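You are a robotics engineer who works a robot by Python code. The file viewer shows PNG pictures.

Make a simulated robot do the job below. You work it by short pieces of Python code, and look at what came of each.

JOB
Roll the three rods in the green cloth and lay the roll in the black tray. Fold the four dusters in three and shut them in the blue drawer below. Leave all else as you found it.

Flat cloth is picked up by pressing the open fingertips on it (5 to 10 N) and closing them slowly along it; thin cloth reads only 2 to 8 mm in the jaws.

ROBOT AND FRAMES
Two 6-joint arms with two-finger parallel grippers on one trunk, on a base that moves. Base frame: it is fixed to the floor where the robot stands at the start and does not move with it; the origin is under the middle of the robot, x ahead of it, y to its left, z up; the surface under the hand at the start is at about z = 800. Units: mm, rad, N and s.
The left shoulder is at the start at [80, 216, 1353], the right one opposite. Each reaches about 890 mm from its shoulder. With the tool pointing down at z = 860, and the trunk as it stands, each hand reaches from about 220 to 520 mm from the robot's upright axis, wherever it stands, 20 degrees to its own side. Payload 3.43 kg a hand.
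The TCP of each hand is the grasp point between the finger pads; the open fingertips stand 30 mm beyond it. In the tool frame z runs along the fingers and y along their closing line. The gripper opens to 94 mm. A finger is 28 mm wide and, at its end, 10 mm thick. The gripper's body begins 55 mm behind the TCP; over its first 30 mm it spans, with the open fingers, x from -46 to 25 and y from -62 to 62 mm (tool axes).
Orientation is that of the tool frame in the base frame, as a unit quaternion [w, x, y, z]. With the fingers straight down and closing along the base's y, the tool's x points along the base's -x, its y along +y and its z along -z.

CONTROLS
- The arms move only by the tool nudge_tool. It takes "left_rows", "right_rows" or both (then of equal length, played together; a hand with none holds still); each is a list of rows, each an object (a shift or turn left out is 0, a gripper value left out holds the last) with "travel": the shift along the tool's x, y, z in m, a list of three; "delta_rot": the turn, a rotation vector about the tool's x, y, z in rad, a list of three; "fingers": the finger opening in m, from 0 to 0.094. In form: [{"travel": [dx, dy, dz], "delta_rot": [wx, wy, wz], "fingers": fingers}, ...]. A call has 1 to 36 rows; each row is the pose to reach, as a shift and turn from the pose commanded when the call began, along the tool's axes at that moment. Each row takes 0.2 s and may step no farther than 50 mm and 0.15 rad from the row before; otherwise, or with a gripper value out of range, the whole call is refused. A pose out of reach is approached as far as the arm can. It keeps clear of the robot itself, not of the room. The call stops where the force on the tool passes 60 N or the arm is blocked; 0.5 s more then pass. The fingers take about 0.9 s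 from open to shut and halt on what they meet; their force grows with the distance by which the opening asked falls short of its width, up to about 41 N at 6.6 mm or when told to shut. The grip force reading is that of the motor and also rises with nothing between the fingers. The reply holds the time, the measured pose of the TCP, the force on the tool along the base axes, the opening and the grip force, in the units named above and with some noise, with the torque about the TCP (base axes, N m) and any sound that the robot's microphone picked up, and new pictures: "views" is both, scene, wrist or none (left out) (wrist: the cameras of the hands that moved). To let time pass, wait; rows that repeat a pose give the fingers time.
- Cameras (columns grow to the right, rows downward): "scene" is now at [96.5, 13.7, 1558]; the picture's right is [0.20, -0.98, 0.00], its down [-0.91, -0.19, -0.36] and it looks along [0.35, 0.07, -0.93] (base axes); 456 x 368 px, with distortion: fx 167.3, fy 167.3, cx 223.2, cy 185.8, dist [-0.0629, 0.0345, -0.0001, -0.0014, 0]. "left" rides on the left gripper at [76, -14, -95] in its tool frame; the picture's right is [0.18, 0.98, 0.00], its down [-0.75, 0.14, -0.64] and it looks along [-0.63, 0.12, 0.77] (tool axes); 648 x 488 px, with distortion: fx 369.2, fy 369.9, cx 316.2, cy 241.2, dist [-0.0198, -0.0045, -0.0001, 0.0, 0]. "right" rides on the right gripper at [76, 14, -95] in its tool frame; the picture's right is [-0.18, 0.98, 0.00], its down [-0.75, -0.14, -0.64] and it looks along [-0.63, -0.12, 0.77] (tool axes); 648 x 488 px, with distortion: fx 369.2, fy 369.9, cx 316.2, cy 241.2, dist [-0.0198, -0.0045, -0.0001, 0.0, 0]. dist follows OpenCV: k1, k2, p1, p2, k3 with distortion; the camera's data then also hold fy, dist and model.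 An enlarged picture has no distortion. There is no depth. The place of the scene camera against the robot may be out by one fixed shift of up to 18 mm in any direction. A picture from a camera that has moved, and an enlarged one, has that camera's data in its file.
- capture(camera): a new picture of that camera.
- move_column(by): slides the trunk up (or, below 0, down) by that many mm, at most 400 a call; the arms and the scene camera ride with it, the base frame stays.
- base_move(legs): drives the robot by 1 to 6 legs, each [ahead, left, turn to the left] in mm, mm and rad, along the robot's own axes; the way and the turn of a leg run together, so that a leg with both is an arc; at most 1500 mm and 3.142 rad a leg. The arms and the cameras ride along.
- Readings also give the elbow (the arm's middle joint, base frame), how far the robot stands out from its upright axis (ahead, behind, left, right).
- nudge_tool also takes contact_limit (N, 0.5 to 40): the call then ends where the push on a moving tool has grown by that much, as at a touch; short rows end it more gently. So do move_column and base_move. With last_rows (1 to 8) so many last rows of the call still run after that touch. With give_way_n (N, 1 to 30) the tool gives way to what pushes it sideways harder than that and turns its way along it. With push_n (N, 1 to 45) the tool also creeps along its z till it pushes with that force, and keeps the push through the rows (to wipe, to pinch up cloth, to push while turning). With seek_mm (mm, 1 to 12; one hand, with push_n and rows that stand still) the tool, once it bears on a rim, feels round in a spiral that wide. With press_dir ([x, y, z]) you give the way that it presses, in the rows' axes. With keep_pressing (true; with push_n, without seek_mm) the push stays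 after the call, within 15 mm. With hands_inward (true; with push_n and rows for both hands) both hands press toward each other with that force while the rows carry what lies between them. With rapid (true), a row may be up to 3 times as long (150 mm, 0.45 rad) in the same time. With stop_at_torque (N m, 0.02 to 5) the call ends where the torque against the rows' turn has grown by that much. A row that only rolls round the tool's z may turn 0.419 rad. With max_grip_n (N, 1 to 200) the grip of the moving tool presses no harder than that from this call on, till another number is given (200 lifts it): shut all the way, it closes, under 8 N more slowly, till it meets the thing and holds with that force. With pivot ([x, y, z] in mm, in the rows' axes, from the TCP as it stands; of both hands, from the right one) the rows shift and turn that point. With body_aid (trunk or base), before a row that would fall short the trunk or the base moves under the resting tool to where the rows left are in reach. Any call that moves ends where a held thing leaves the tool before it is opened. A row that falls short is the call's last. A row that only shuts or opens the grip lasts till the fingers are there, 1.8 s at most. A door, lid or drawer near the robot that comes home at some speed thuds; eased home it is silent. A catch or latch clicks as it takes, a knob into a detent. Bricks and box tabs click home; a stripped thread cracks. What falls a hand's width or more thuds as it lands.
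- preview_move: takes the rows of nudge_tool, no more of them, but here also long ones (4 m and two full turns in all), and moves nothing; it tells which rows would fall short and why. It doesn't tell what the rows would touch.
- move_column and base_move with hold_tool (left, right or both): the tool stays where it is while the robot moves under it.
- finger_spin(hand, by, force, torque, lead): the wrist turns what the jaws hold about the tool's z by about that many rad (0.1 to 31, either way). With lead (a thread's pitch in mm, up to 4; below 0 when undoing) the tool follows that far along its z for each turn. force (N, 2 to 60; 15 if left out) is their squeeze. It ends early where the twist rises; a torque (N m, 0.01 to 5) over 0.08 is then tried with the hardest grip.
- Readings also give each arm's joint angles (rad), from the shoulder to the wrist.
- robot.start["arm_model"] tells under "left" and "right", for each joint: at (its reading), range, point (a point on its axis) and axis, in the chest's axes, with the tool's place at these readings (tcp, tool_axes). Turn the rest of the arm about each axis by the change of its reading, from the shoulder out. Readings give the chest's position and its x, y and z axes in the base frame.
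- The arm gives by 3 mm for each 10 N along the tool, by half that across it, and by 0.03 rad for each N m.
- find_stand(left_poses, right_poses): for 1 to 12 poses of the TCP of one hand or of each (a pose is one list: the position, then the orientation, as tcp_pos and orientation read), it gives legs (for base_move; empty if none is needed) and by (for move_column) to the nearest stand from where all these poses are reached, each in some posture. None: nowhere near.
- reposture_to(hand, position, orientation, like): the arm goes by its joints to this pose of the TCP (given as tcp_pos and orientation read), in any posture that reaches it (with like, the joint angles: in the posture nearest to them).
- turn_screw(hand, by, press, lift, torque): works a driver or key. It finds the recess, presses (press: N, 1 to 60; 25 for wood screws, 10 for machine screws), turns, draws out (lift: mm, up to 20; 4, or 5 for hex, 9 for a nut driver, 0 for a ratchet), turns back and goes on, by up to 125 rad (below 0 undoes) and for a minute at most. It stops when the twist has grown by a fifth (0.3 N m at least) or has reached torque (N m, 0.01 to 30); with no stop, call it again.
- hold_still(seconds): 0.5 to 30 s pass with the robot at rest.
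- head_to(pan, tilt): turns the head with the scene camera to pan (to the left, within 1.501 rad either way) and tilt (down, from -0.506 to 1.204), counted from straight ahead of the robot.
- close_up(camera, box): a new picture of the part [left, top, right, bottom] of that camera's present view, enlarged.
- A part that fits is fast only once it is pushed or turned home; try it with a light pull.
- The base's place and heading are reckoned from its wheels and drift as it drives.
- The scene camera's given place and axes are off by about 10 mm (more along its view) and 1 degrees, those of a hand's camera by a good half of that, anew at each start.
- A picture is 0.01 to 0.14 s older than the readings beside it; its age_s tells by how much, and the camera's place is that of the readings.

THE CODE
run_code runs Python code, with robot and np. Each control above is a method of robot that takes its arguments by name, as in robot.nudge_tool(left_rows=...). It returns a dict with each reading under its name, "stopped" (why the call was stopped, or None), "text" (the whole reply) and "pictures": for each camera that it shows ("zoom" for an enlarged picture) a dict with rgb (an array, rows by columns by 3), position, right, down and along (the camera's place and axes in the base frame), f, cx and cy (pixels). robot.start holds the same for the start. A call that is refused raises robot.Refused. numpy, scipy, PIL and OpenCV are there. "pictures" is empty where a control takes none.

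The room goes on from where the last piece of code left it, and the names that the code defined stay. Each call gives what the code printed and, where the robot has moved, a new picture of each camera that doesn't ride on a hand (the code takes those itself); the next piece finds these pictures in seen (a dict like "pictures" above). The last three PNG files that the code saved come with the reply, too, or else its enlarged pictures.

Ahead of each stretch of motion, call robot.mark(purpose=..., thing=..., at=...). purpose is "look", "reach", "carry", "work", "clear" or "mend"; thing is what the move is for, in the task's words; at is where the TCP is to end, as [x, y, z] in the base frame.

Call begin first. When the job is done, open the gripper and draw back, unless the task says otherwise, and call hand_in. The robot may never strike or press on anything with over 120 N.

Request:
begin()

```text
The code runs in /workdir/runs/start0.
t: 0.0
left_tcp_pos: [510.6, 236.4, 902.6]
left_orientation: [0.002, -0.002, 1.0, 0.001]
left_ft_force: [0.0, 0.0, 0.0]
left_torque: [0.0, 0.0, 0.0]
left_grip_width: 94.0
left_grasp_force: 0.0
left_joint angles: [0.047, 0.25, 0.0, 1.745, -0.002, -1.991, -0.045]
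left_elbow: [205.0, 222.0, 1011.0]
right_tcp_pos: [478.0, -145.7, 880.5]
right_orientation: [0.0, 0.0, 1.0, -0.001]
right_ft_force: [0.0, 0.0, 0.0]
right_torque: [0.0, 0.0, 0.0]
right_grip_width: 94.0
right_grasp_force: 0.0
right_joint angles: [-0.175, 0.164, 0.0, 1.791, -0.002, -1.955, 0.175]
right_elbow: [174.0, -199.0, 1001.0]
trunk travel left (down, up): [-684.0, 156.0]
robot x, y, heading: [2.0, 4.6, -0.002]
stands out: [560.0, 330.0, 300.0, 300.0]
chest position: [0.3, 0.0, 1352.7]
chest axes: [[1.0, 0.0, -0.0002], [0.0, 1.0, 0.0], [0.0002, 0.0, 1.0]]
head pan, tilt: [0.204, 1.203]
at 0 s; pictures: scene
```

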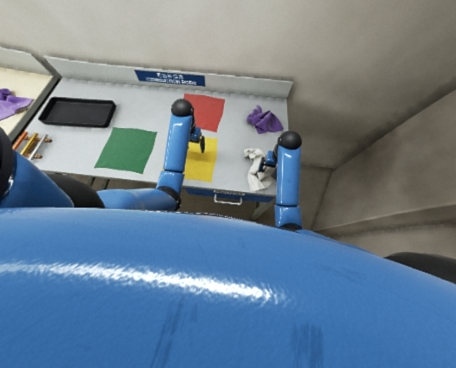

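```python
from PIL import Image
import cv2, json
print({k:(v if k not in('pictures',) else list(v.keys())) for k,v in robot.start.items() if k!='text'})
def save(p,name,scale=1):
    im=Image.fromarray(p['rgb'] if isinstance(p,dict) else p)
    if scale!=1: im=im.resize((int(im.width*scale),int(im.height*scale)),Image.LANCZOS)
    im.save(name)
r=robot.close_up(camera='scene',box=[0,50,160,200]); print(r['text']); z1=r['pictures']['zoom']; save(z1,'a.png')
r=robot.close_up(camera='scene',box=[150,70,310,220]); z2=r['pictures']['zoom']; save(z2,'b.png')
print({k:v for k,v in z2.items() if k!='rgb'}, z2['rgb'].shape)
```

```text
{'stopped': None, 't': 0.0, 'left_tcp_pos': [510.6, 236.4, 902.6], 'left_orientation': [0.002, -0.002, 1.0, 0.001], 'left_ft_force': [0.0, 0.0, 0.0], 'left_torque': [0.0, 0.0, 0.0], 'left_grip_width': 94.0, 'left_grasp_force': 0.0, 'left_joint angles': [0.047, 0.25, 0.0, 1.745, -0.002, -1.991, -0.045], 'left_elbow': [205.0, 222.0, 1011.0], 'right_tcp_pos': [478.0, -145.7, 880.5], 'right_orientation': [0.0, 0.0, 1.0, -0.001], 'right_ft_force': [0.0, 0.0, 0.0], 'right_torque': [0.0, 0.0, 0.0], 'right_grip_width': 94.0, 'right_grasp_force': 0.0, 'right_joint angles': [-0.175, 0.164, 0.0, 1.791, -0.002, -1.955, 0.175], 'right_elbow': [174.0, -199.0, 1001.0], 'trunk travel left (down, up)': [-684.0, 156.0], 'robot x, y, heading': [2.0, 4.6, -0.002], 'stands out': [560.0, 330.0, 300.0, 300.0], 'chest position': [0.3, 0.0, 1352.7], 'chest axes': [[1.0, 0.0, -0.0002], [0.0, 1.0, 0.0], [0.0002, 0.0, 1.0]], 'head pan, tilt': [0.204, 1.203], 'pictures': ['scene', 'right', 'left'], 'arm_model': {'left': {'at': [0.04712, 0.24993, 0.0, 1.74533, -0.00227, -1.99177, -0.04451], 'range': [[-1.8675, 1.8675], [-1.15192, 2.16421], [0.0, 0.0], [0.03491, 2.56563], [-2.86234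, 2.86234], [-2.00713, 2.00713], [-3.00197, 3.00197]], 'point': [[79.7, 215.6, 102.1], [79.7, 215.6, 0.2], [106.6, 216.9, -105.1], [205.1, 221.5, -341.8], [312.9, 226.6, -333.6], [509.4, 235.9, -244.6], [509.7, 236.1, -314.6]], 'axis': [[-0.0002, 0.0, 1.0], [0.0472, -0.9989, 0.0], [0.0, 0.0, 0.0], [0.0472, -0.9989, 0.0], [-0.9101, -0.043, -0.4121], [0.0481, -0.9988, -0.0021], [-0.0037, -0.0022, 1.0]], 'slides': [False, False, False, False, False, False, False], 'tcp': [510.2, 236.4, -449.6], 'tool_axes': [[-1.0, -0.0036, -0.0037], [-0.0036, 1.0, 0.0022], [0.0037, 0.0022, -1.0]]}, 'right': {'at': [-0.17436, 0.16389, 0.0, 1.79036, -0.00087, -1.95477, 0.17418], 'range': [[-1.8675, 1.8675], [-1.15192, 2.16421], [0.0, 0.0], [0.03491, 2.56563], [-2.86234, 2.86234], [-2.00713, 2.00713], [-3.00197, 3.00197]], 'point': [[79.7, -215.7, 102.1], [79.7, -215.7, 0.2], [97.2, -212.6, -107.0], [174.0, -199.0, -351.3], [280.4, -180.3, -347.6], [477.6, -145.5, -266.8], [477.6, -145.6, -336.8]], 'axis': [[0.0002, 0.0, -1.0], [0.1735, -0.9848, 0.0], [0.0, 0.0, 0.0], [0.1735, -0.9848, 0.0], [0.9132, 0.1609, 0.3743], [0.1732, -0.9849, 0.0009], [-0.0001, -0.0009, -1.0]], 'slides': [False, False, False, False, False, False, False], 'tcp': [477.6, -145.7, -471.8], 'tool_axes': [[-1.0, 0.0001, 0.0001], [0.0001, 1.0, -0.0009], [-0.0001, -0.0009, -1.0]]}}}
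2.42 times; it has an f, cx and cy of its own
{'position': array([  96.5,   13.7, 1558. ]), 'right': array([ 0.202 , -0.9794,  0.    ]), 'down': array([-0.914 , -0.1885, -0.3592]), 'along': array([ 0.3518,  0.0726, -0.9332]), 'f': 404.3, 'cx': 210.2, 'cy': 288.3, 'age_s': 0.036} (373, 456, 3)
at 0 s; pictures: a.png, b.png
```

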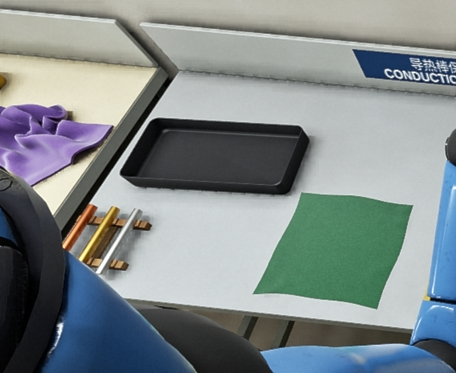

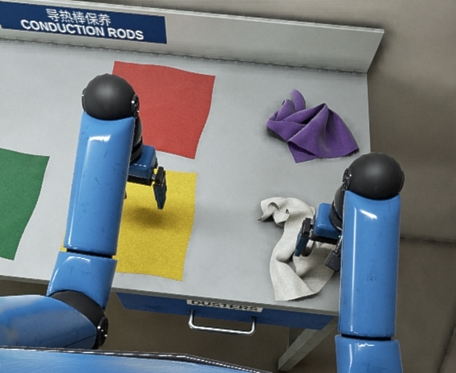

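```python
r=robot.capture(camera='left'); L0=r['pictures']['left']; save(L0,'l.png')
r=robot.capture(camera='right'); R0=r['pictures']['right']; save(R0,'r.png')
print({k:v for k,v in L0.items() if k!='rgb'})
r=robot.capture(camera='scene'); S0=r['pictures']['scene']; save(S0,'s.png',3)
print({k:v for k,v in S0.items() if k!='rgb'})
```

```text
{'position': array([435. , 220.5, 997.1]), 'right': array([-0.1877,  0.9822,  0.0027]), 'down': array([0.7515, 0.1418, 0.6444]), 'along': array([ 0.6325,  0.1229, -0.7647]), 'f': 369.2, 'cx': 316.2, 'cy': 241.2, 'fy': 369.9, 'dist': array([-0.0198, -0.0045, -0.0001,  0.    ,  0.    ]), 'model': 'radial', 'age_s': 0.017}
{'position': array([  96.5,   13.7, 1558. ]), 'right': array([ 0.202 , -0.9794,  0.    ]), 'down': array([-0.914 , -0.1885, -0.3592]), 'along': array([ 0.3518,  0.0726, -0.9332]), 'f': 167.3, 'cx': 223.2, 'cy': 185.8, 'fy': 167.3, 'dist': array([-0.0629,  0.0345, -0.0001, -0.0014,  0.    ]), 'model': 'radial', 'age_s': 0.036}
at 0 s; pictures: l.png, r.png, s.png
```

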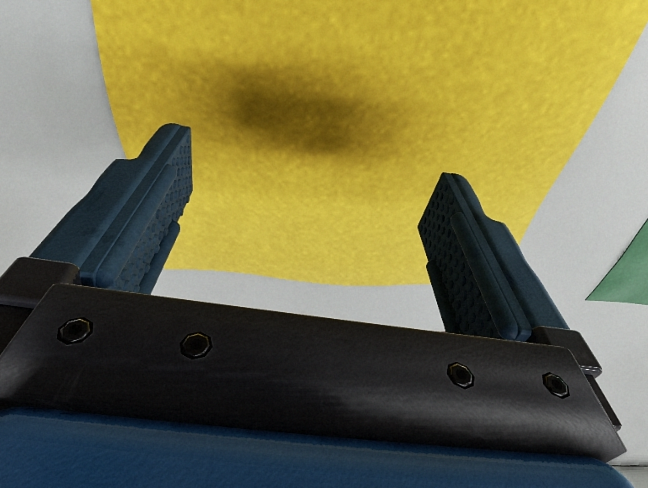

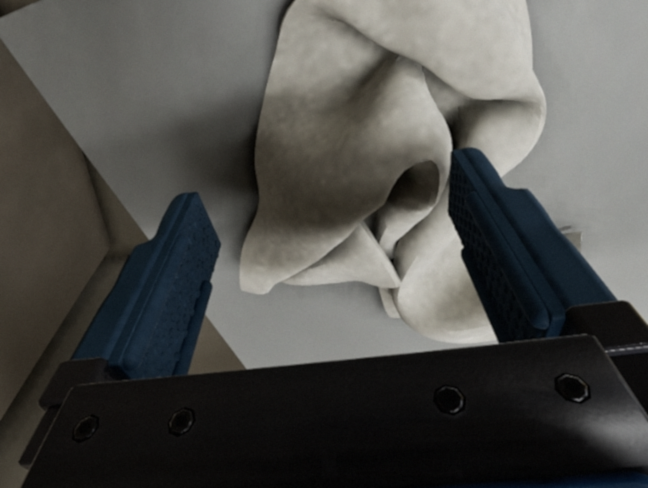

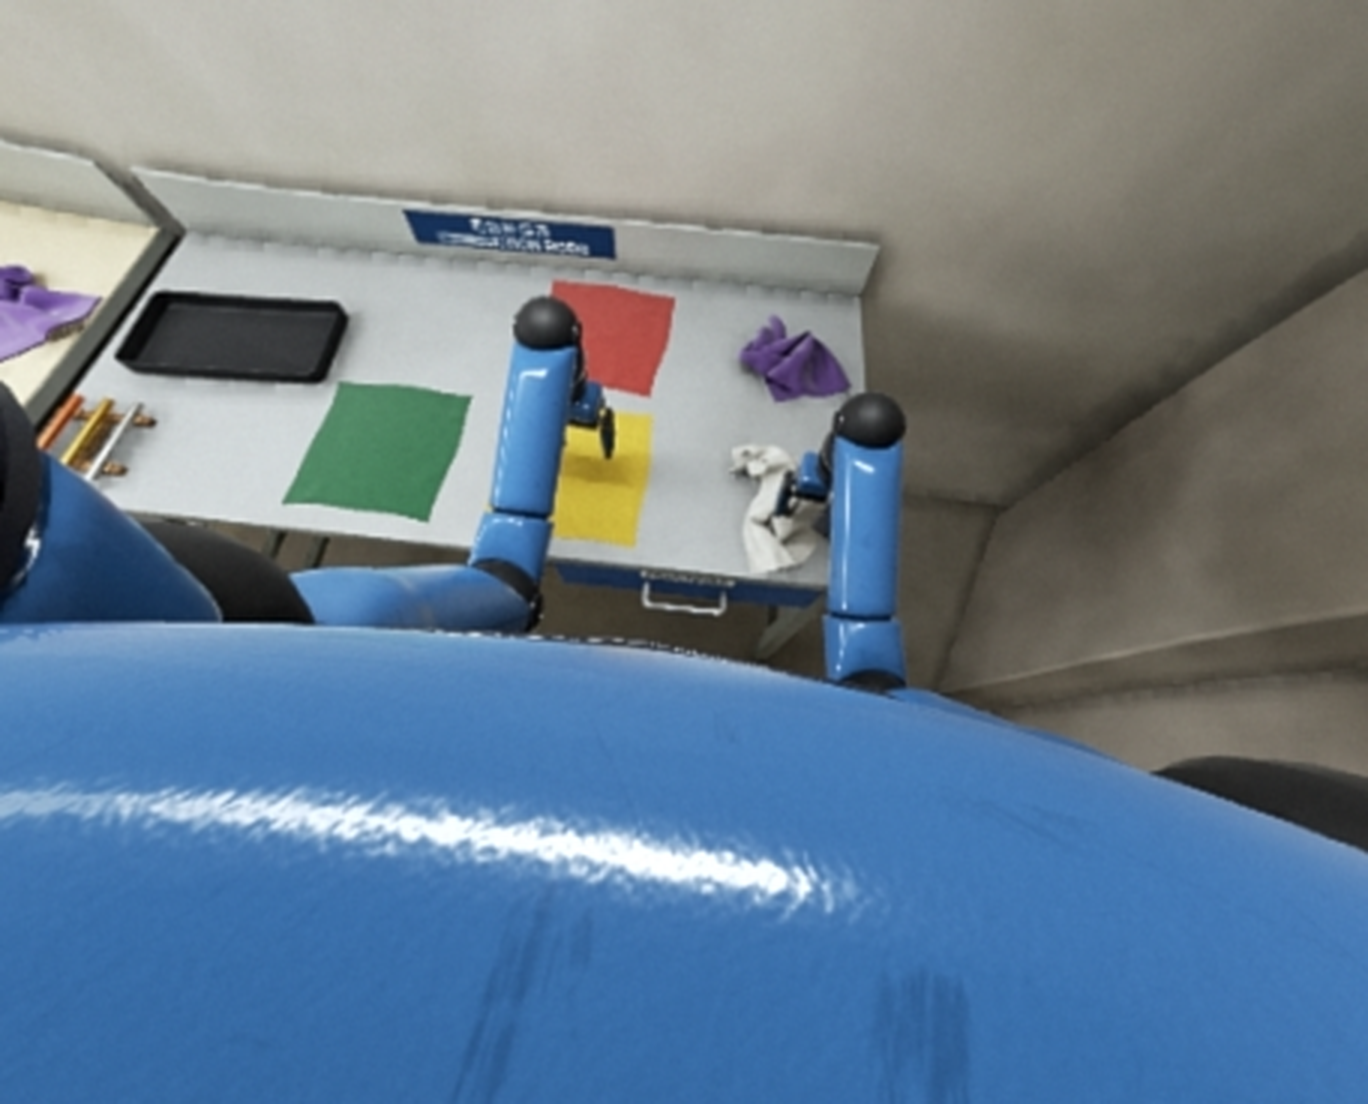

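```python
from scipy.spatial.transform import Rotation as Rot
def ray(p,u,v):
    if 'dist' in p and p['dist'] is not None:
        K=np.array([[p['f'],0,p['cx']],[0,p.get('fy',p['f']),p['cy']],[0,0,1.]])
        x,y=cv2.undistortPoints(np.array([[[u,v]]],float),K,np.array(p['dist'],float))[0,0]
    else:
        x,y=(u-p['cx'])/p['f'],(v-p['cy'])/p['f']
    d=x*np.array(p['right'])+y*np.array(p['down'])+np.array(p['along'])
    return np.array(p['position'],float),d/np.linalg.norm(d)
def onz(p,u,v,z=800):
    o,d=ray(p,u,v); return o+d*(z-o[2])/d[2]
def proj(p,P):
    P=np.atleast_2d(np.array(P,float))-np.array(p['position'])
    c=np.stack([P@np.array(p['right']),P@np.array(p['down']),P@np.array(p['along'])],1)
    x=c[:,0]/c[:,2];y=c[:,1]/c[:,2]
    if 'dist' in p:
        k1,k2,p1,p2,k3=p['dist'];r2=x*x+y*y;s=1+k1*r2+k2*r2**2+k3*r2**3
        x,y=x*s+2*p1*x*y+p2*(r2+2*x*x),y*s+p1*(r2+2*y*y)+2*p2*x*y
    return np.stack([x*p['f']+p['cx'],y*p.get('fy',p['f'])+p['cy']],1)
def zoom(box,cam='scene'):
    return robot.close_up(camera=cam,box=[int(b) for b in box])['pictures']['zoom']
def ortho(p,xr,yr,z=800,res=1.0,grid=50,name=None):
    # top view: up = +x, left = +y
    xs=np.arange(xr[1],xr[0],-res); ys=np.arange(yr[1],yr[0],-res)
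    X,Y=np.meshgrid(xs,ys,indexing='ij')
    uv=proj(p,np.stack([X.ravel(),Y.ravel(),np.full(X.size,z)],1)).astype(np.float32)
    im=cv2.remap(p['rgb'],uv[:,0].reshape(X.shape),uv[:,1].reshape(X.shape),cv2.INTER_CUBIC)
    im=np.ascontiguousarray(im)
    if grid:
        ov=im.copy()
        for x in np.arange(np.ceil(xr[0]/grid)*grid,xr[1],grid):
            r=int(round((xr[1]-x)/res)); cv2.line(ov,(0,r),(im.shape[1],r),(0,255,255),1); 
        for y in np.arange(np.ceil(yr[0]/grid)*grid,yr[1],grid):
            c=int(round((yr[1]-y)/res)); cv2.line(ov,(c,0),(c,im.shape[0]),(0,255,255),1)
        im=cv2.addWeighted(ov,0.3,im,0.7,0)
        for x in np.arange(np.ceil(xr[0]/grid)*grid,xr[1],grid):
            r=int(round((xr[1]-x)/res)); cv2.putText(im,str(int(x)),(2,r-2),0,0.4,(255,0,255),1)
        for y in np.arange(np.ceil(yr[0]/grid)*grid,yr[1],grid):
            c=int(round((yr[1]-y)/res)); cv2.putText(im,str(int(y)),(c+2,12),0,0.4,(255,0,255),1)
    if name: save(im,name)
    return im
za=zoom([130,55,210,105]); save(za,'a.png',2)
zb=zoom([175,170,280,225]); save(zb,'b.png',2)
ortho(S0,(250,1000),(-350,1500),res=1.3,grid=100,name='c.png');
```

```text
at 0 s; pictures: a.png, b.png, c.png
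```

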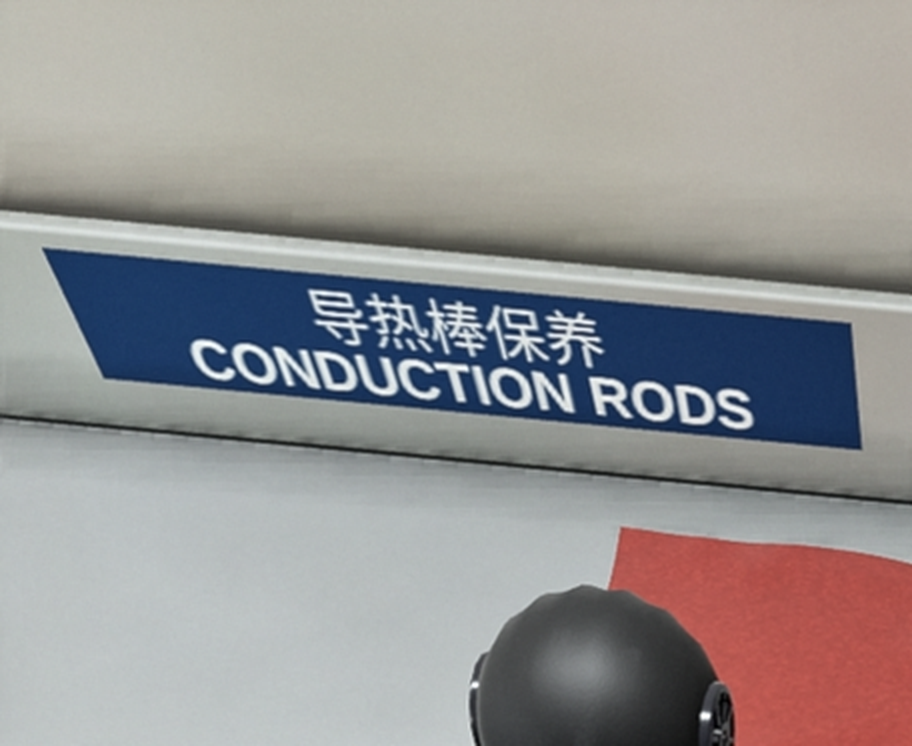

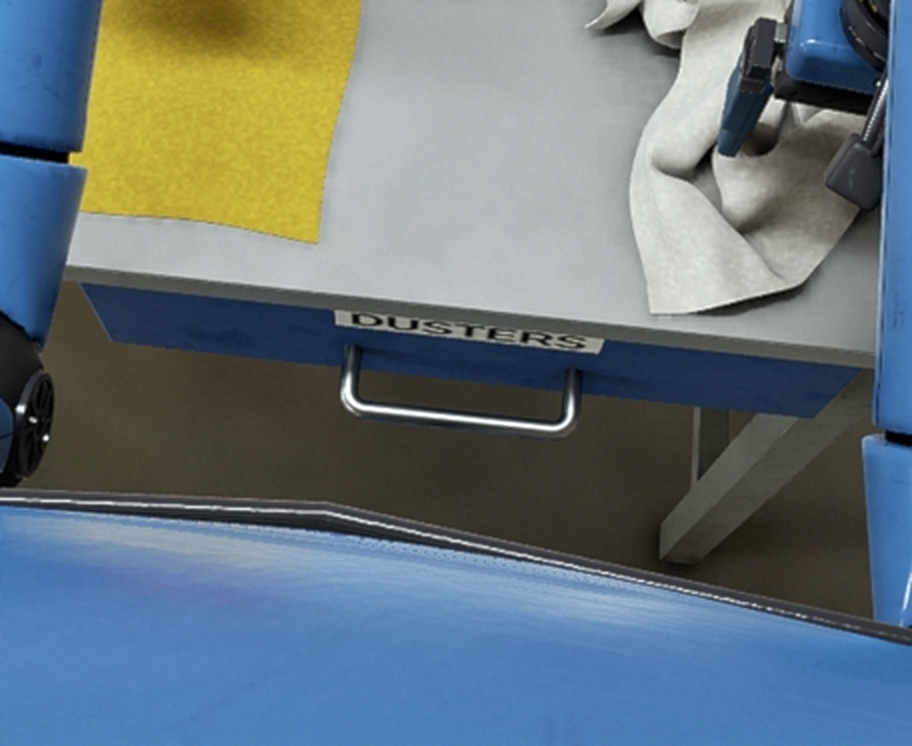

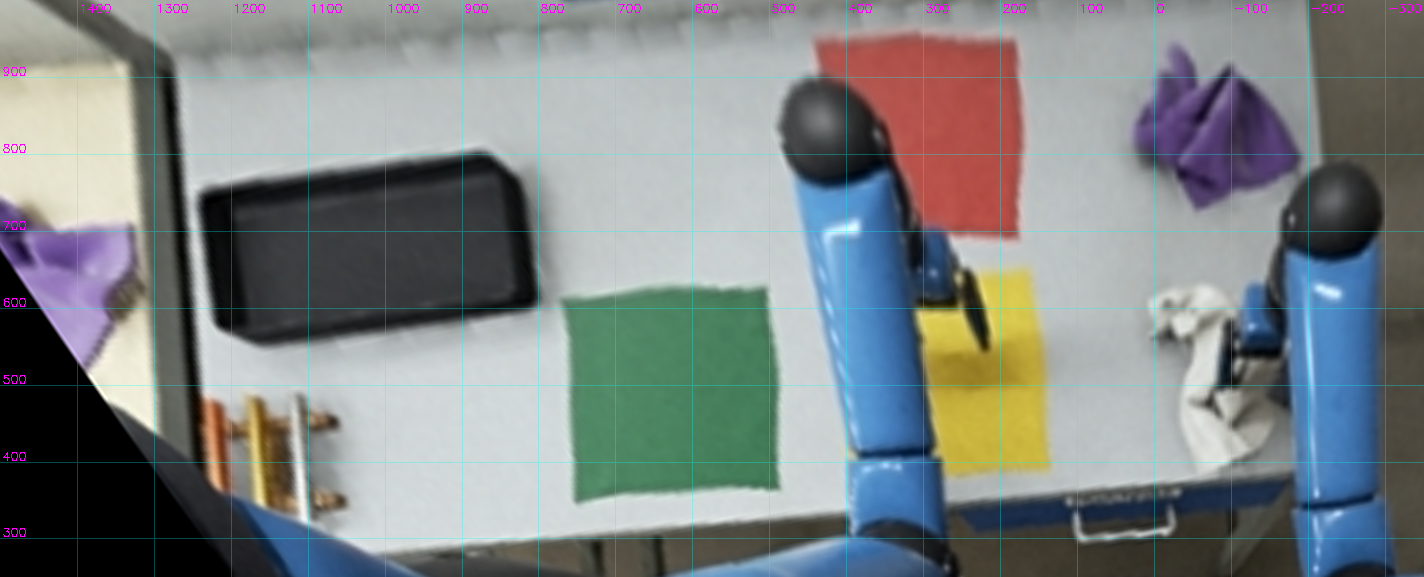

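```python
def ortho_multi(xr,yr,z=800,res=1.0,grid=50,name=None,tile=250,cam='scene',base=None):
    base=base or robot.capture(camera=cam)['pictures'][cam]
    H,W=base['rgb'].shape[:2]
    xs=np.arange(xr[1],xr[0],-res); ys=np.arange(yr[1],yr[0],-res)
    X,Y=np.meshgrid(xs,ys,indexing='ij')
    out=np.zeros(X.shape+(3,),np.uint8)
    n=int(tile/res)
    ni=max(1,round(X.shape[0]/n)); nj=max(1,round(X.shape[1]/n))
    ei=np.linspace(0,X.shape[0],ni+1).astype(int); ej=np.linspace(0,X.shape[1],nj+1).astype(int)
    for i in range(ni):
        for j in range(nj):
            sl=(slice(ei[i],ei[i+1]),slice(ej[j],ej[j+1]))
            P=np.stack([X[sl].ravel(),Y[sl].ravel(),np.full(X[sl].size,z)],1)
            uv=proj(base,P); lo=np.maximum(uv.min(0)-4,0); hi=np.minimum(uv.max(0)+4,[W,H])
            if (hi-lo).min()<8: continue
            try: zp=zoom([lo[0],lo[1],hi[0],hi[1]],cam)
            except Exception as e: zp=base
            uv=proj(zp,P).astype(np.float32); sh=X[sl].shape
            out[sl]=cv2.remap(zp['rgb'],uv[:,0].reshape(sh),uv[:,1].reshape(sh),cv2.INTER_CUBIC)
    raw=out.copy(); im=out
    if grid:
        ov=im.copy()
        for x in np.arange(np.ceil(xr[0]/grid)*grid,xr[1],grid):
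            r=int(round((xr[1]-x)/res)); cv2.line(ov,(0,r),(im.shape[1],r),(0,255,255),1)
        for y in np.arange(np.ceil(yr[0]/grid)*grid,yr[1],grid):
            c=int(round((yr[1]-y)/res)); cv2.line(ov,(c,0),(c,im.shape[0]),(0,255,255),1)
        im=cv2.addWeighted(ov,0.25,im,0.75,0)
        for x in np.arange(np.ceil(xr[0]/grid)*grid,xr[1],grid):
            r=int(round((xr[1]-x)/res)); cv2.putText(im,str(int(x)),(2,r-2),0,0.4,(255,0,255),1)
        for y in np.arange(np.ceil(yr[0]/grid)*grid,yr[1],grid):
            c=int(round((yr[1]-y)/res)); cv2.putText(im,str(int(y)),(c+2,12),0,0.4,(255,0,255),1)
    if name: save(im,name)
    return raw
o1=ortho_multi((250,1050),(450,1350),res=0.9,name='a.png')
o2=ortho_multi((250,1050),(-350,550),res=0.9,name='b.png')
save(zoom([5,120,65,170]),'c.png',2)

AM=robot.start['arm_model']
def fk(hand,q):
    m=AM[hand]; R=np.eye(3); t=np.zeros(3); pts=[]
    for i in range(7):
        a=np.array(m['axis'][i],float); p=np.array(m['point'][i],float)
        pts.append(R@p+t)
        if np.linalg.norm(a)<.5: continue
        Ri=Rot.from_rotvec(a/np.linalg.norm(a)*(q[i]-m['at'][i])).as_matrix()
        t=R@(p-Ri@p)+t; R=R@Ri
    return R@np.array(m['tcp'])+t, R@np.array(m['tool_axes']).T, pts
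from scipy.optimize import least_squares
IDX=[0,1,3,4,5,6]
def ik(hand,p,R,q0=None):
    m=AM[hand]; q0=np.array(q0 if q0 is not None else m['at'],float)
    lo=np.array([m['range'][i][0] for i in IDX]); hi=np.array([m['range'][i][1] for i in IDX])
    def f(x):
        q=np.zeros(7); q[IDX]=x; pp,RR,_=fk(hand,q)
        return np.r_[pp-p,300*Rot.from_matrix(RR@R.T).as_rotvec()]
    s=least_squares(f,np.clip(q0[IDX],lo+1e-4,hi-1e-4),bounds=(lo,hi),max_nfev=60)
    q=np.zeros(7); q[IDX]=s.x
    return q,np.linalg.norm(s.fun)
RD=np.diag([-1.,1,-1])
for cz in (1353,1400,1450,1500):
    for z in (830,900,1000):
        print(cz,z,[x for x in range(200,760,40) if ik('left',np.array([x,130,z-cz]),RD)[1]<2])
```

```text
1353 830 [200, 240, 280, 320, 360, 400, 440, 480, 520, 560, 600, 640, 680]
1353 900 [200, 240, 480, 520, 560, 600, 640, 680]
1353 1000 [640, 680, 720]
1400 830 [200, 240, 280, 320, 360, 400, 440, 480, 520, 560, 600, 640]
1400 900 [200, 240, 280, 320, 360, 400, 440, 480, 520, 560, 600, 640, 680]
1400 1000 [600, 640, 680, 720]
1450 830 [200, 240, 280, 320, 360, 400, 440, 480, 520, 560, 600]
1450 900 [200, 240, 280, 320, 360, 400, 440, 480, 520, 560, 600, 640]
1450 1000 [200, 240, 480, 520, 560, 600, 640, 680]
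1500 830 [200, 240, 280, 320, 360, 400, 440, 480, 520, 560]
1500 900 [200, 240, 280, 320, 360, 400, 440, 480, 520, 560, 600]
1500 1000 [200, 240, 280, 320, 360, 400, 440, 480, 520, 560, 600, 640, 680]
at 0 s; pictures: a.png, b.png, c.png
```

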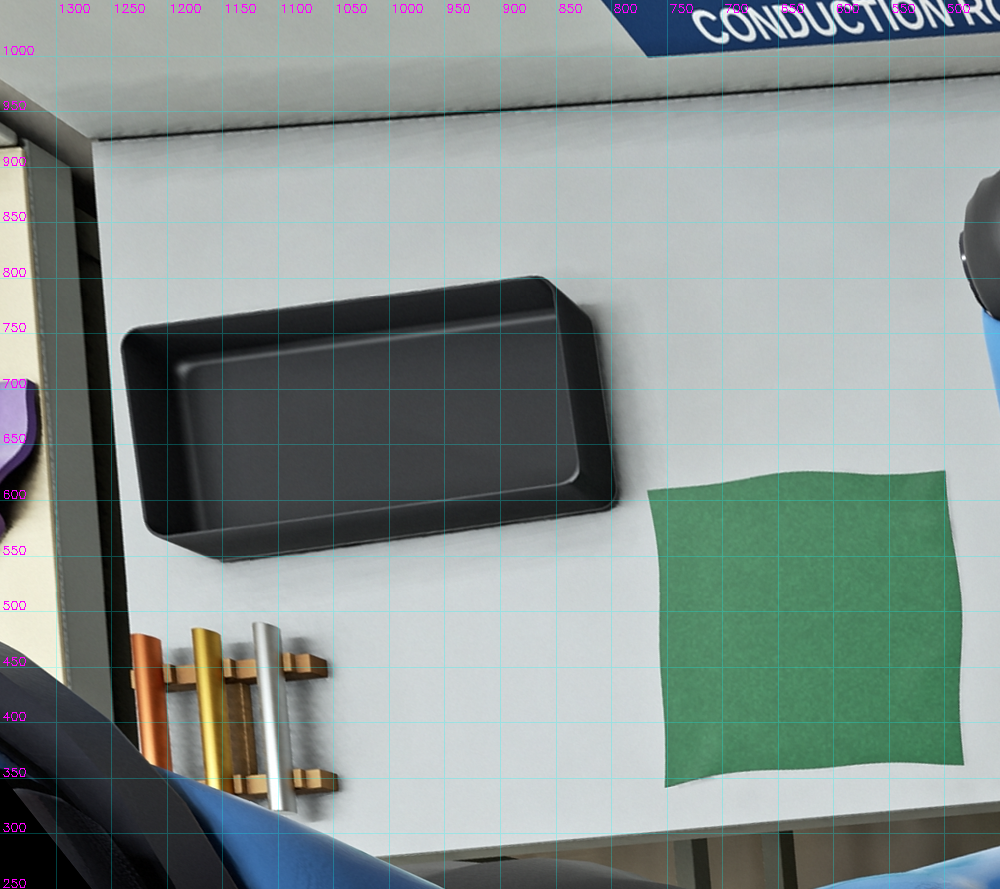

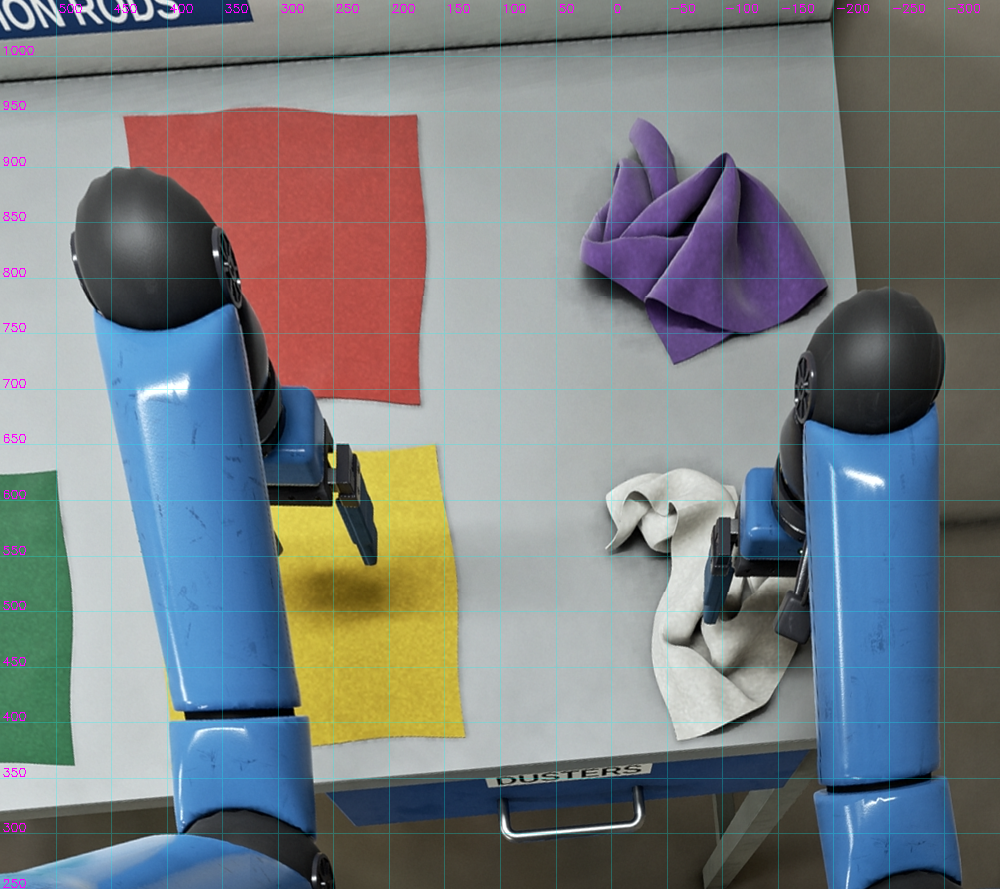

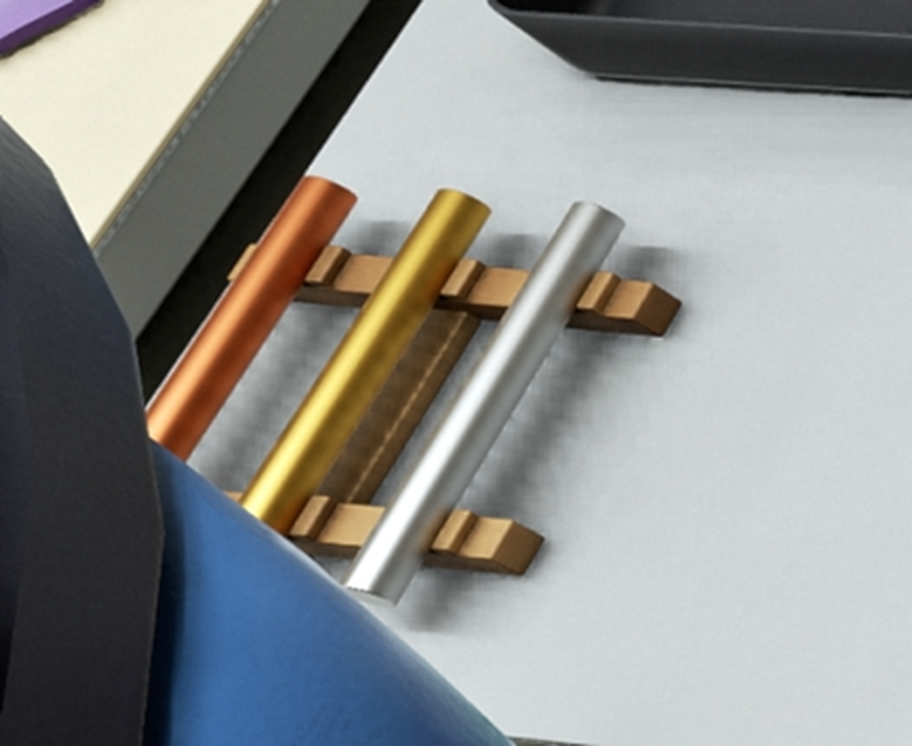

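```python
from scipy.interpolate import PchipInterpolator, CubicSpline
from scipy.spatial.transform import Slerp
ST=dict(robot.start)
def upd(r,show=True):
    for k,v in r.items():
        if k not in('pictures','text'): ST[k]=v
    if show:
        s=f"t={r.get('t')} stopped={r.get('stopped')}"
        for h in('left','right'):
            if h+'_tcp_pos' in r: s+=f"\n {h}: {r[h+'_tcp_pos']} F={r[h+'_ft_force']} w={r[h+'_grip_width']} g={r[h+'_grasp_force']}"
        print(s)
    return r
def q2R(q): return Rot.from_quat([q[1],q[2],q[3],q[0]]).as_matrix()
def R2q(R): x=Rot.from_matrix(R).as_quat(); return [x[3],x[0],x[1],x[2]]
def pose(h): return np.array(ST[h+'_tcp_pos'],float), q2R(ST[h+'_orientation'])
def Rz(a): return Rot.from_rotvec([0,0,a]).as_matrix()
def Rax(ax,a): ax=np.array(ax,float); return Rot.from_rotvec(ax/np.linalg.norm(ax)*a).as_matrix()
def drive_leg(x,y,th):
    x0,y0,t0=ST['robot x, y, heading']; d=th-t0
    D=Rz(-t0-d/2)@np.array([x-x0,y-y0,0]); k=1 if abs(d)<1e-6 else (d/2)/np.sin(d/2)
    return [float(D[0]*k),float(D[1]*k),float(d)]
robot.mark(purpose='reach',thing='rods and green cloth',at=[510,900,950])
upd(robot.move_column(by=50))
r=upd(robot.base_move(legs=[drive_leg(21,622,0.082)])); print(r['text'])
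o=ortho_multi((230,900),(400,1300),res=0.8,name='a.png')
```

```text
t=1.2 stopped=None
 left: [510.6, 236.4, 952.1] F=[-1.1, -0.3, -1.0] w=94.0 g=0.1
 right: [478.2, -145.8, 929.8] F=[-0.1, 0.4, -1.3] w=94.0 g=0.0
t=5.4 stopped=None
 left: [507.9, 899.1, 952.4] F=[-0.8, -0.8, -1.0] w=94.0 g=0.1
 right: [509.8, 515.5, 930.3] F=[-0.7, 1.9, -0.7] w=94.0 g=0.2
t: 5.4
left_tcp_pos: [507.9, 899.1, 952.4]
left_orientation: [0.002, -0.046, 0.999, 0.001]
left_ft_force: [-0.8, -0.8, -1.0]
left_torque: [0.0, -0.2, 0.03]
left_grip_width: 94.0
left_grasp_force: 0.1
left_joint angles: [0.047, 0.25, 0.0, 1.745, -0.002, -1.993, -0.044]
left_elbow: [205.0, 856.0, 1061.0]
right_tcp_pos: [509.8, 515.5, 930.3]
right_orientation: [-0.001, -0.044, 0.999, -0.001]
right_ft_force: [-0.7, 1.9, -0.7]
right_torque: [-0.21, -0.11, -0.15]
right_grip_width: 94.0
right_grasp_force: 0.2
right_joint angles: [-0.175, 0.164, 0.0, 1.791, 0.0, -1.955, 0.175]
right_elbow: [212.0, 435.0, 1051.0]
trunk travel left (down, up): [-734.0, 106.0]
robot x, y, heading: [21.2, 616.2, 0.089]
stands out: [560.0, 340.0, 350.0, 350.0]
chest position: [20.9, 618.5, 1402.3]
chest axes: [[0.996, 0.0893, -0.0005], [-0.0893, 0.996, -0.0008], [0.0004, 0.0008, 1.0]]
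head pan, tilt: [0.204, 1.203]
at 5 s; pictures: scene, a.png
```

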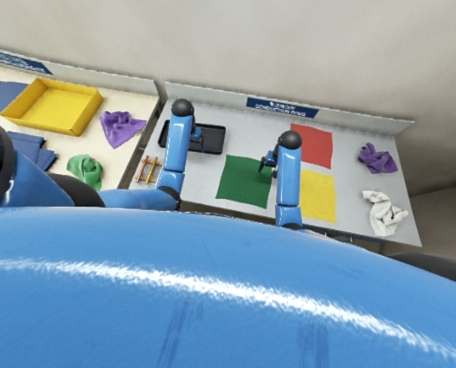

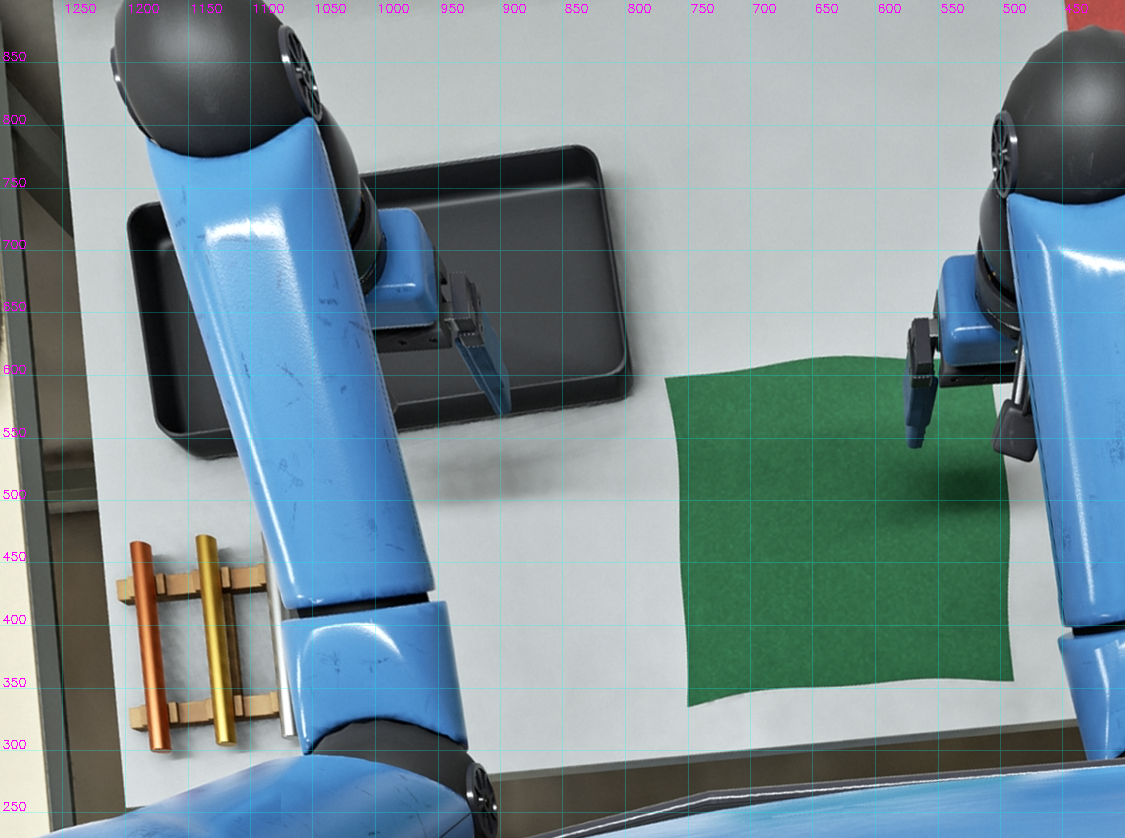

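```python
def cap(cam): return robot.capture(camera=cam)['pictures'][cam]
S1=cap('scene'); L1=cap('left'); R1=cap('right')
def tips(h,w=None):
    p,R=pose(h); w=ST[h+'_grip_width'] if w is None else w
    return np.array([p+R@np.array([x,s*(w/2+o),30]) for s in(-1,1) for o in (0,10) for x in(-14,14)])
def mark(p,P,scale=1,col=(255,0,0)):
    im=cv2.resize(p['rgb'],None,fx=scale,fy=scale,interpolation=cv2.INTER_CUBIC)
    for u,v in proj(p,P): cv2.circle(im,(int(round((u+.5)*scale-.5)),int(round((v+.5)*scale-.5))),2,col,-1)
    return im
def zoom_at(P,half=20,cam='scene',base=None):
    base=base or cap(cam); u,v=proj(base,P)[0]; H,W=base['rgb'].shape[:2]
    return zoom([max(0,u-half*1.24),max(0,v-half),min(W,u+half*1.24),min(H,v+half)],cam)
zl=zoom_at(pose('left')[0],28); zr=zoom_at(pose('right')[0],28)
a=mark(zl,tips('left'),1.5); b=mark(zr,tips('right'),1.5); h=min(a.shape[0],b.shape[0])
save(np.hstack([a[:h],b[:h]]),'a.png')
save(np.hstack([mark(L1,tips('left')),mark(R1,tips('right'))]),'b.png')
z1=zoom([0,40,160,200]); z2=zoom([335,130,435,250]); h=min(z1['rgb'].shape[0],z2['rgb'].shape[0])
save(np.hstack([z1['rgb'][:h],z2['rgb'][:h]]),'c.png',1.5)
```

```text
at 5 s; pictures: a.png, b.png, c.png
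```

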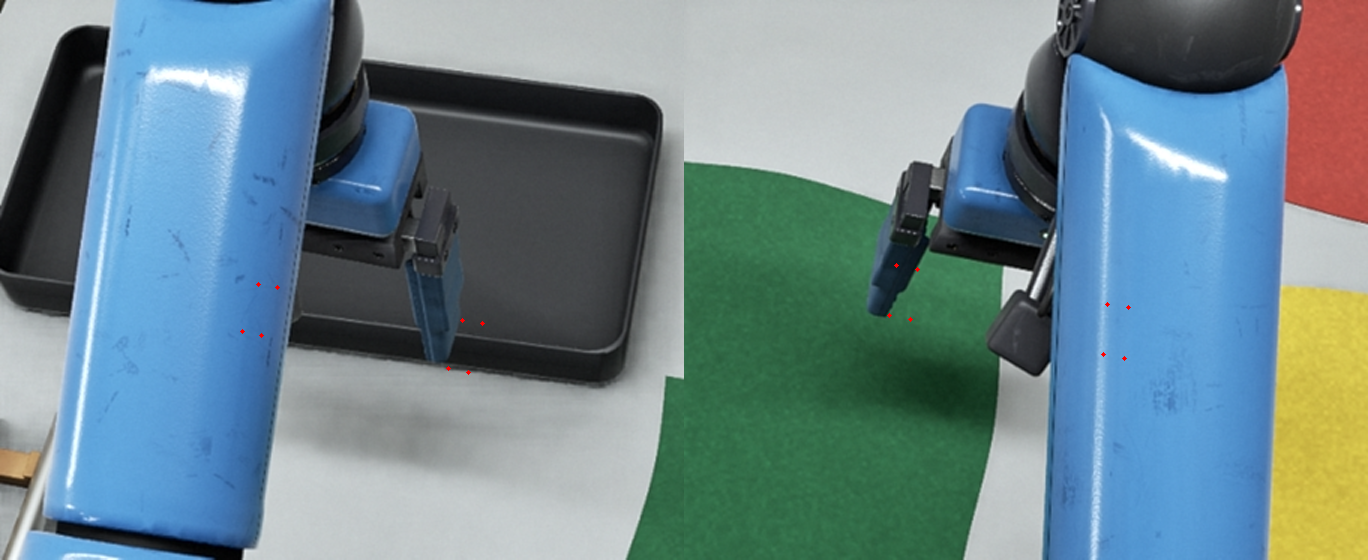

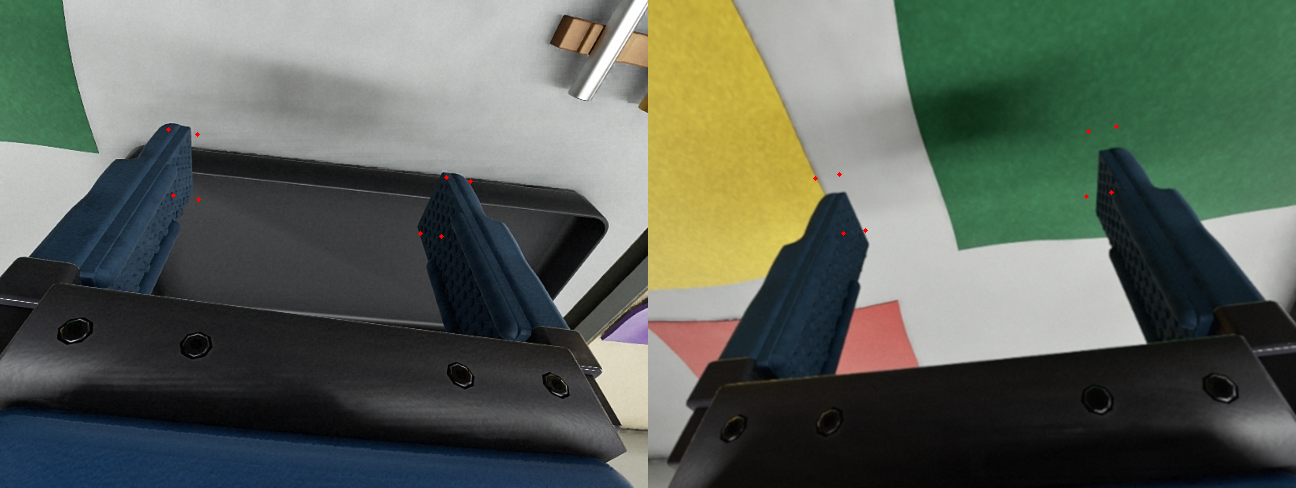

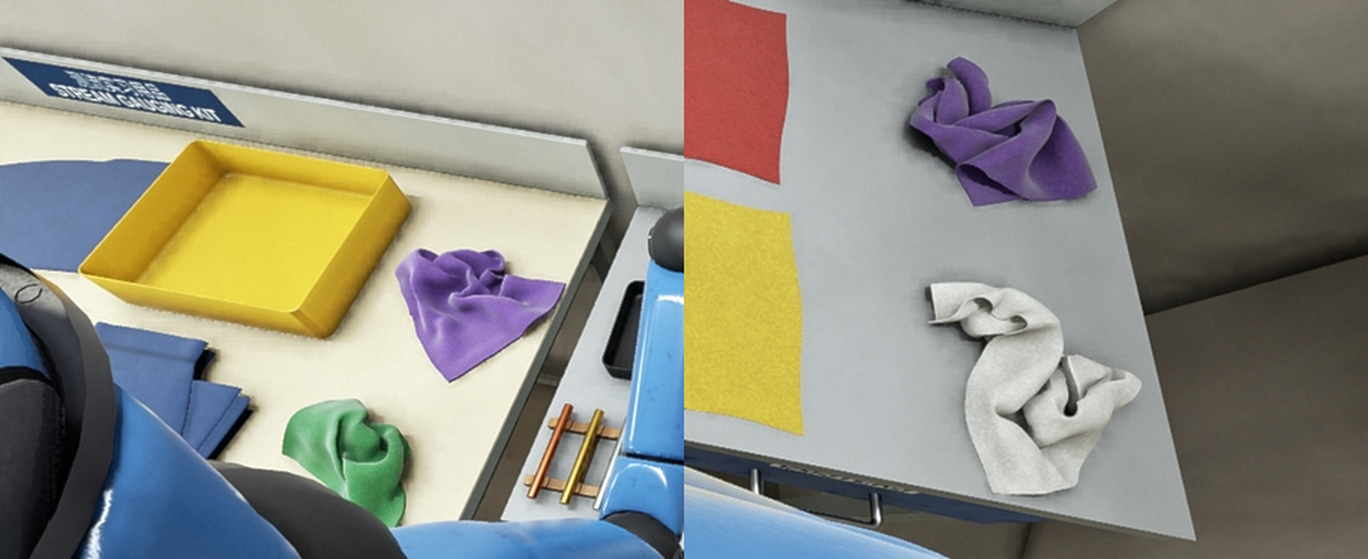

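```python
def crop(p,u,v,h=30,s=5):
    rgb=p['rgb'] if isinstance(p,dict) else p
    M=np.array([[s,0,-(u-h)*s],[0,s,-(v-h)*s]],float)
    im=cv2.warpAffine(rgb,M,(2*h*s,2*h*s),flags=cv2.INTER_CUBIC)
    im=np.clip(255*(im/255.)**0.7,0,255).astype(np.uint8)
    for k in range(int(np.ceil((u-h)/10)*10),int(u+h),10):
        c=int((k-(u-h))*s); cv2.line(im,(c,0),(c,6),(255,0,255),1); cv2.putText(im,str(k),(c-10,16),0,0.33,(255,0,255),1)
    for k in range(int(np.ceil((v-h)/10)*10),int(v+h),10):
        c=int((k-(v-h))*s); cv2.line(im,(0,c),(6,c),(255,0,255),1); cv2.putText(im,str(k),(8,c+4),0,0.33,(255,0,255),1)
    cv2.drawMarker(im,(h*s,h*s),(255,0,0),cv2.MARKER_CROSS,9,1)
    return im
def sheet(ims,n=4):
    while len(ims)%n: ims=ims+[np.zeros_like(ims[0])]
    return np.vstack([np.hstack(ims[i:i+n]) for i in range(0,len(ims),n)])
pl=[(190,127),(192,192),(443,174),(418,226),(98,153),(580,98)]
pr=[(196,192),(220,243),(451,151),(449,213),(310,250),(251,300)]
save(sheet([crop(L1,*q) for q in pl]+[crop(R1,*q) for q in pr]),'a.png')
Zs={}
for k,P in dict(gFL=(597,768,800),gFR=(615,505,800),gNL=(335,750,800),gNR=(355,490,800),rNL=(682,440,800),rNR=(675,180,800)).items():
    Zs[k]=(zoom_at(P,25,base=S1),P)
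ims=[]
for k,(z,P) in Zs.items():
    u,v=proj(z,P)[0]; ims.append(crop(z,int(u),int(v),30,5))
for z,(u,v) in((zl,(292,240)),(zr,(129,210))): ims.append(crop(z,u,v,30,5))
save(sheet(ims),'b.png')
```

```text
at 5 s; pictures: a.png, b.png
```

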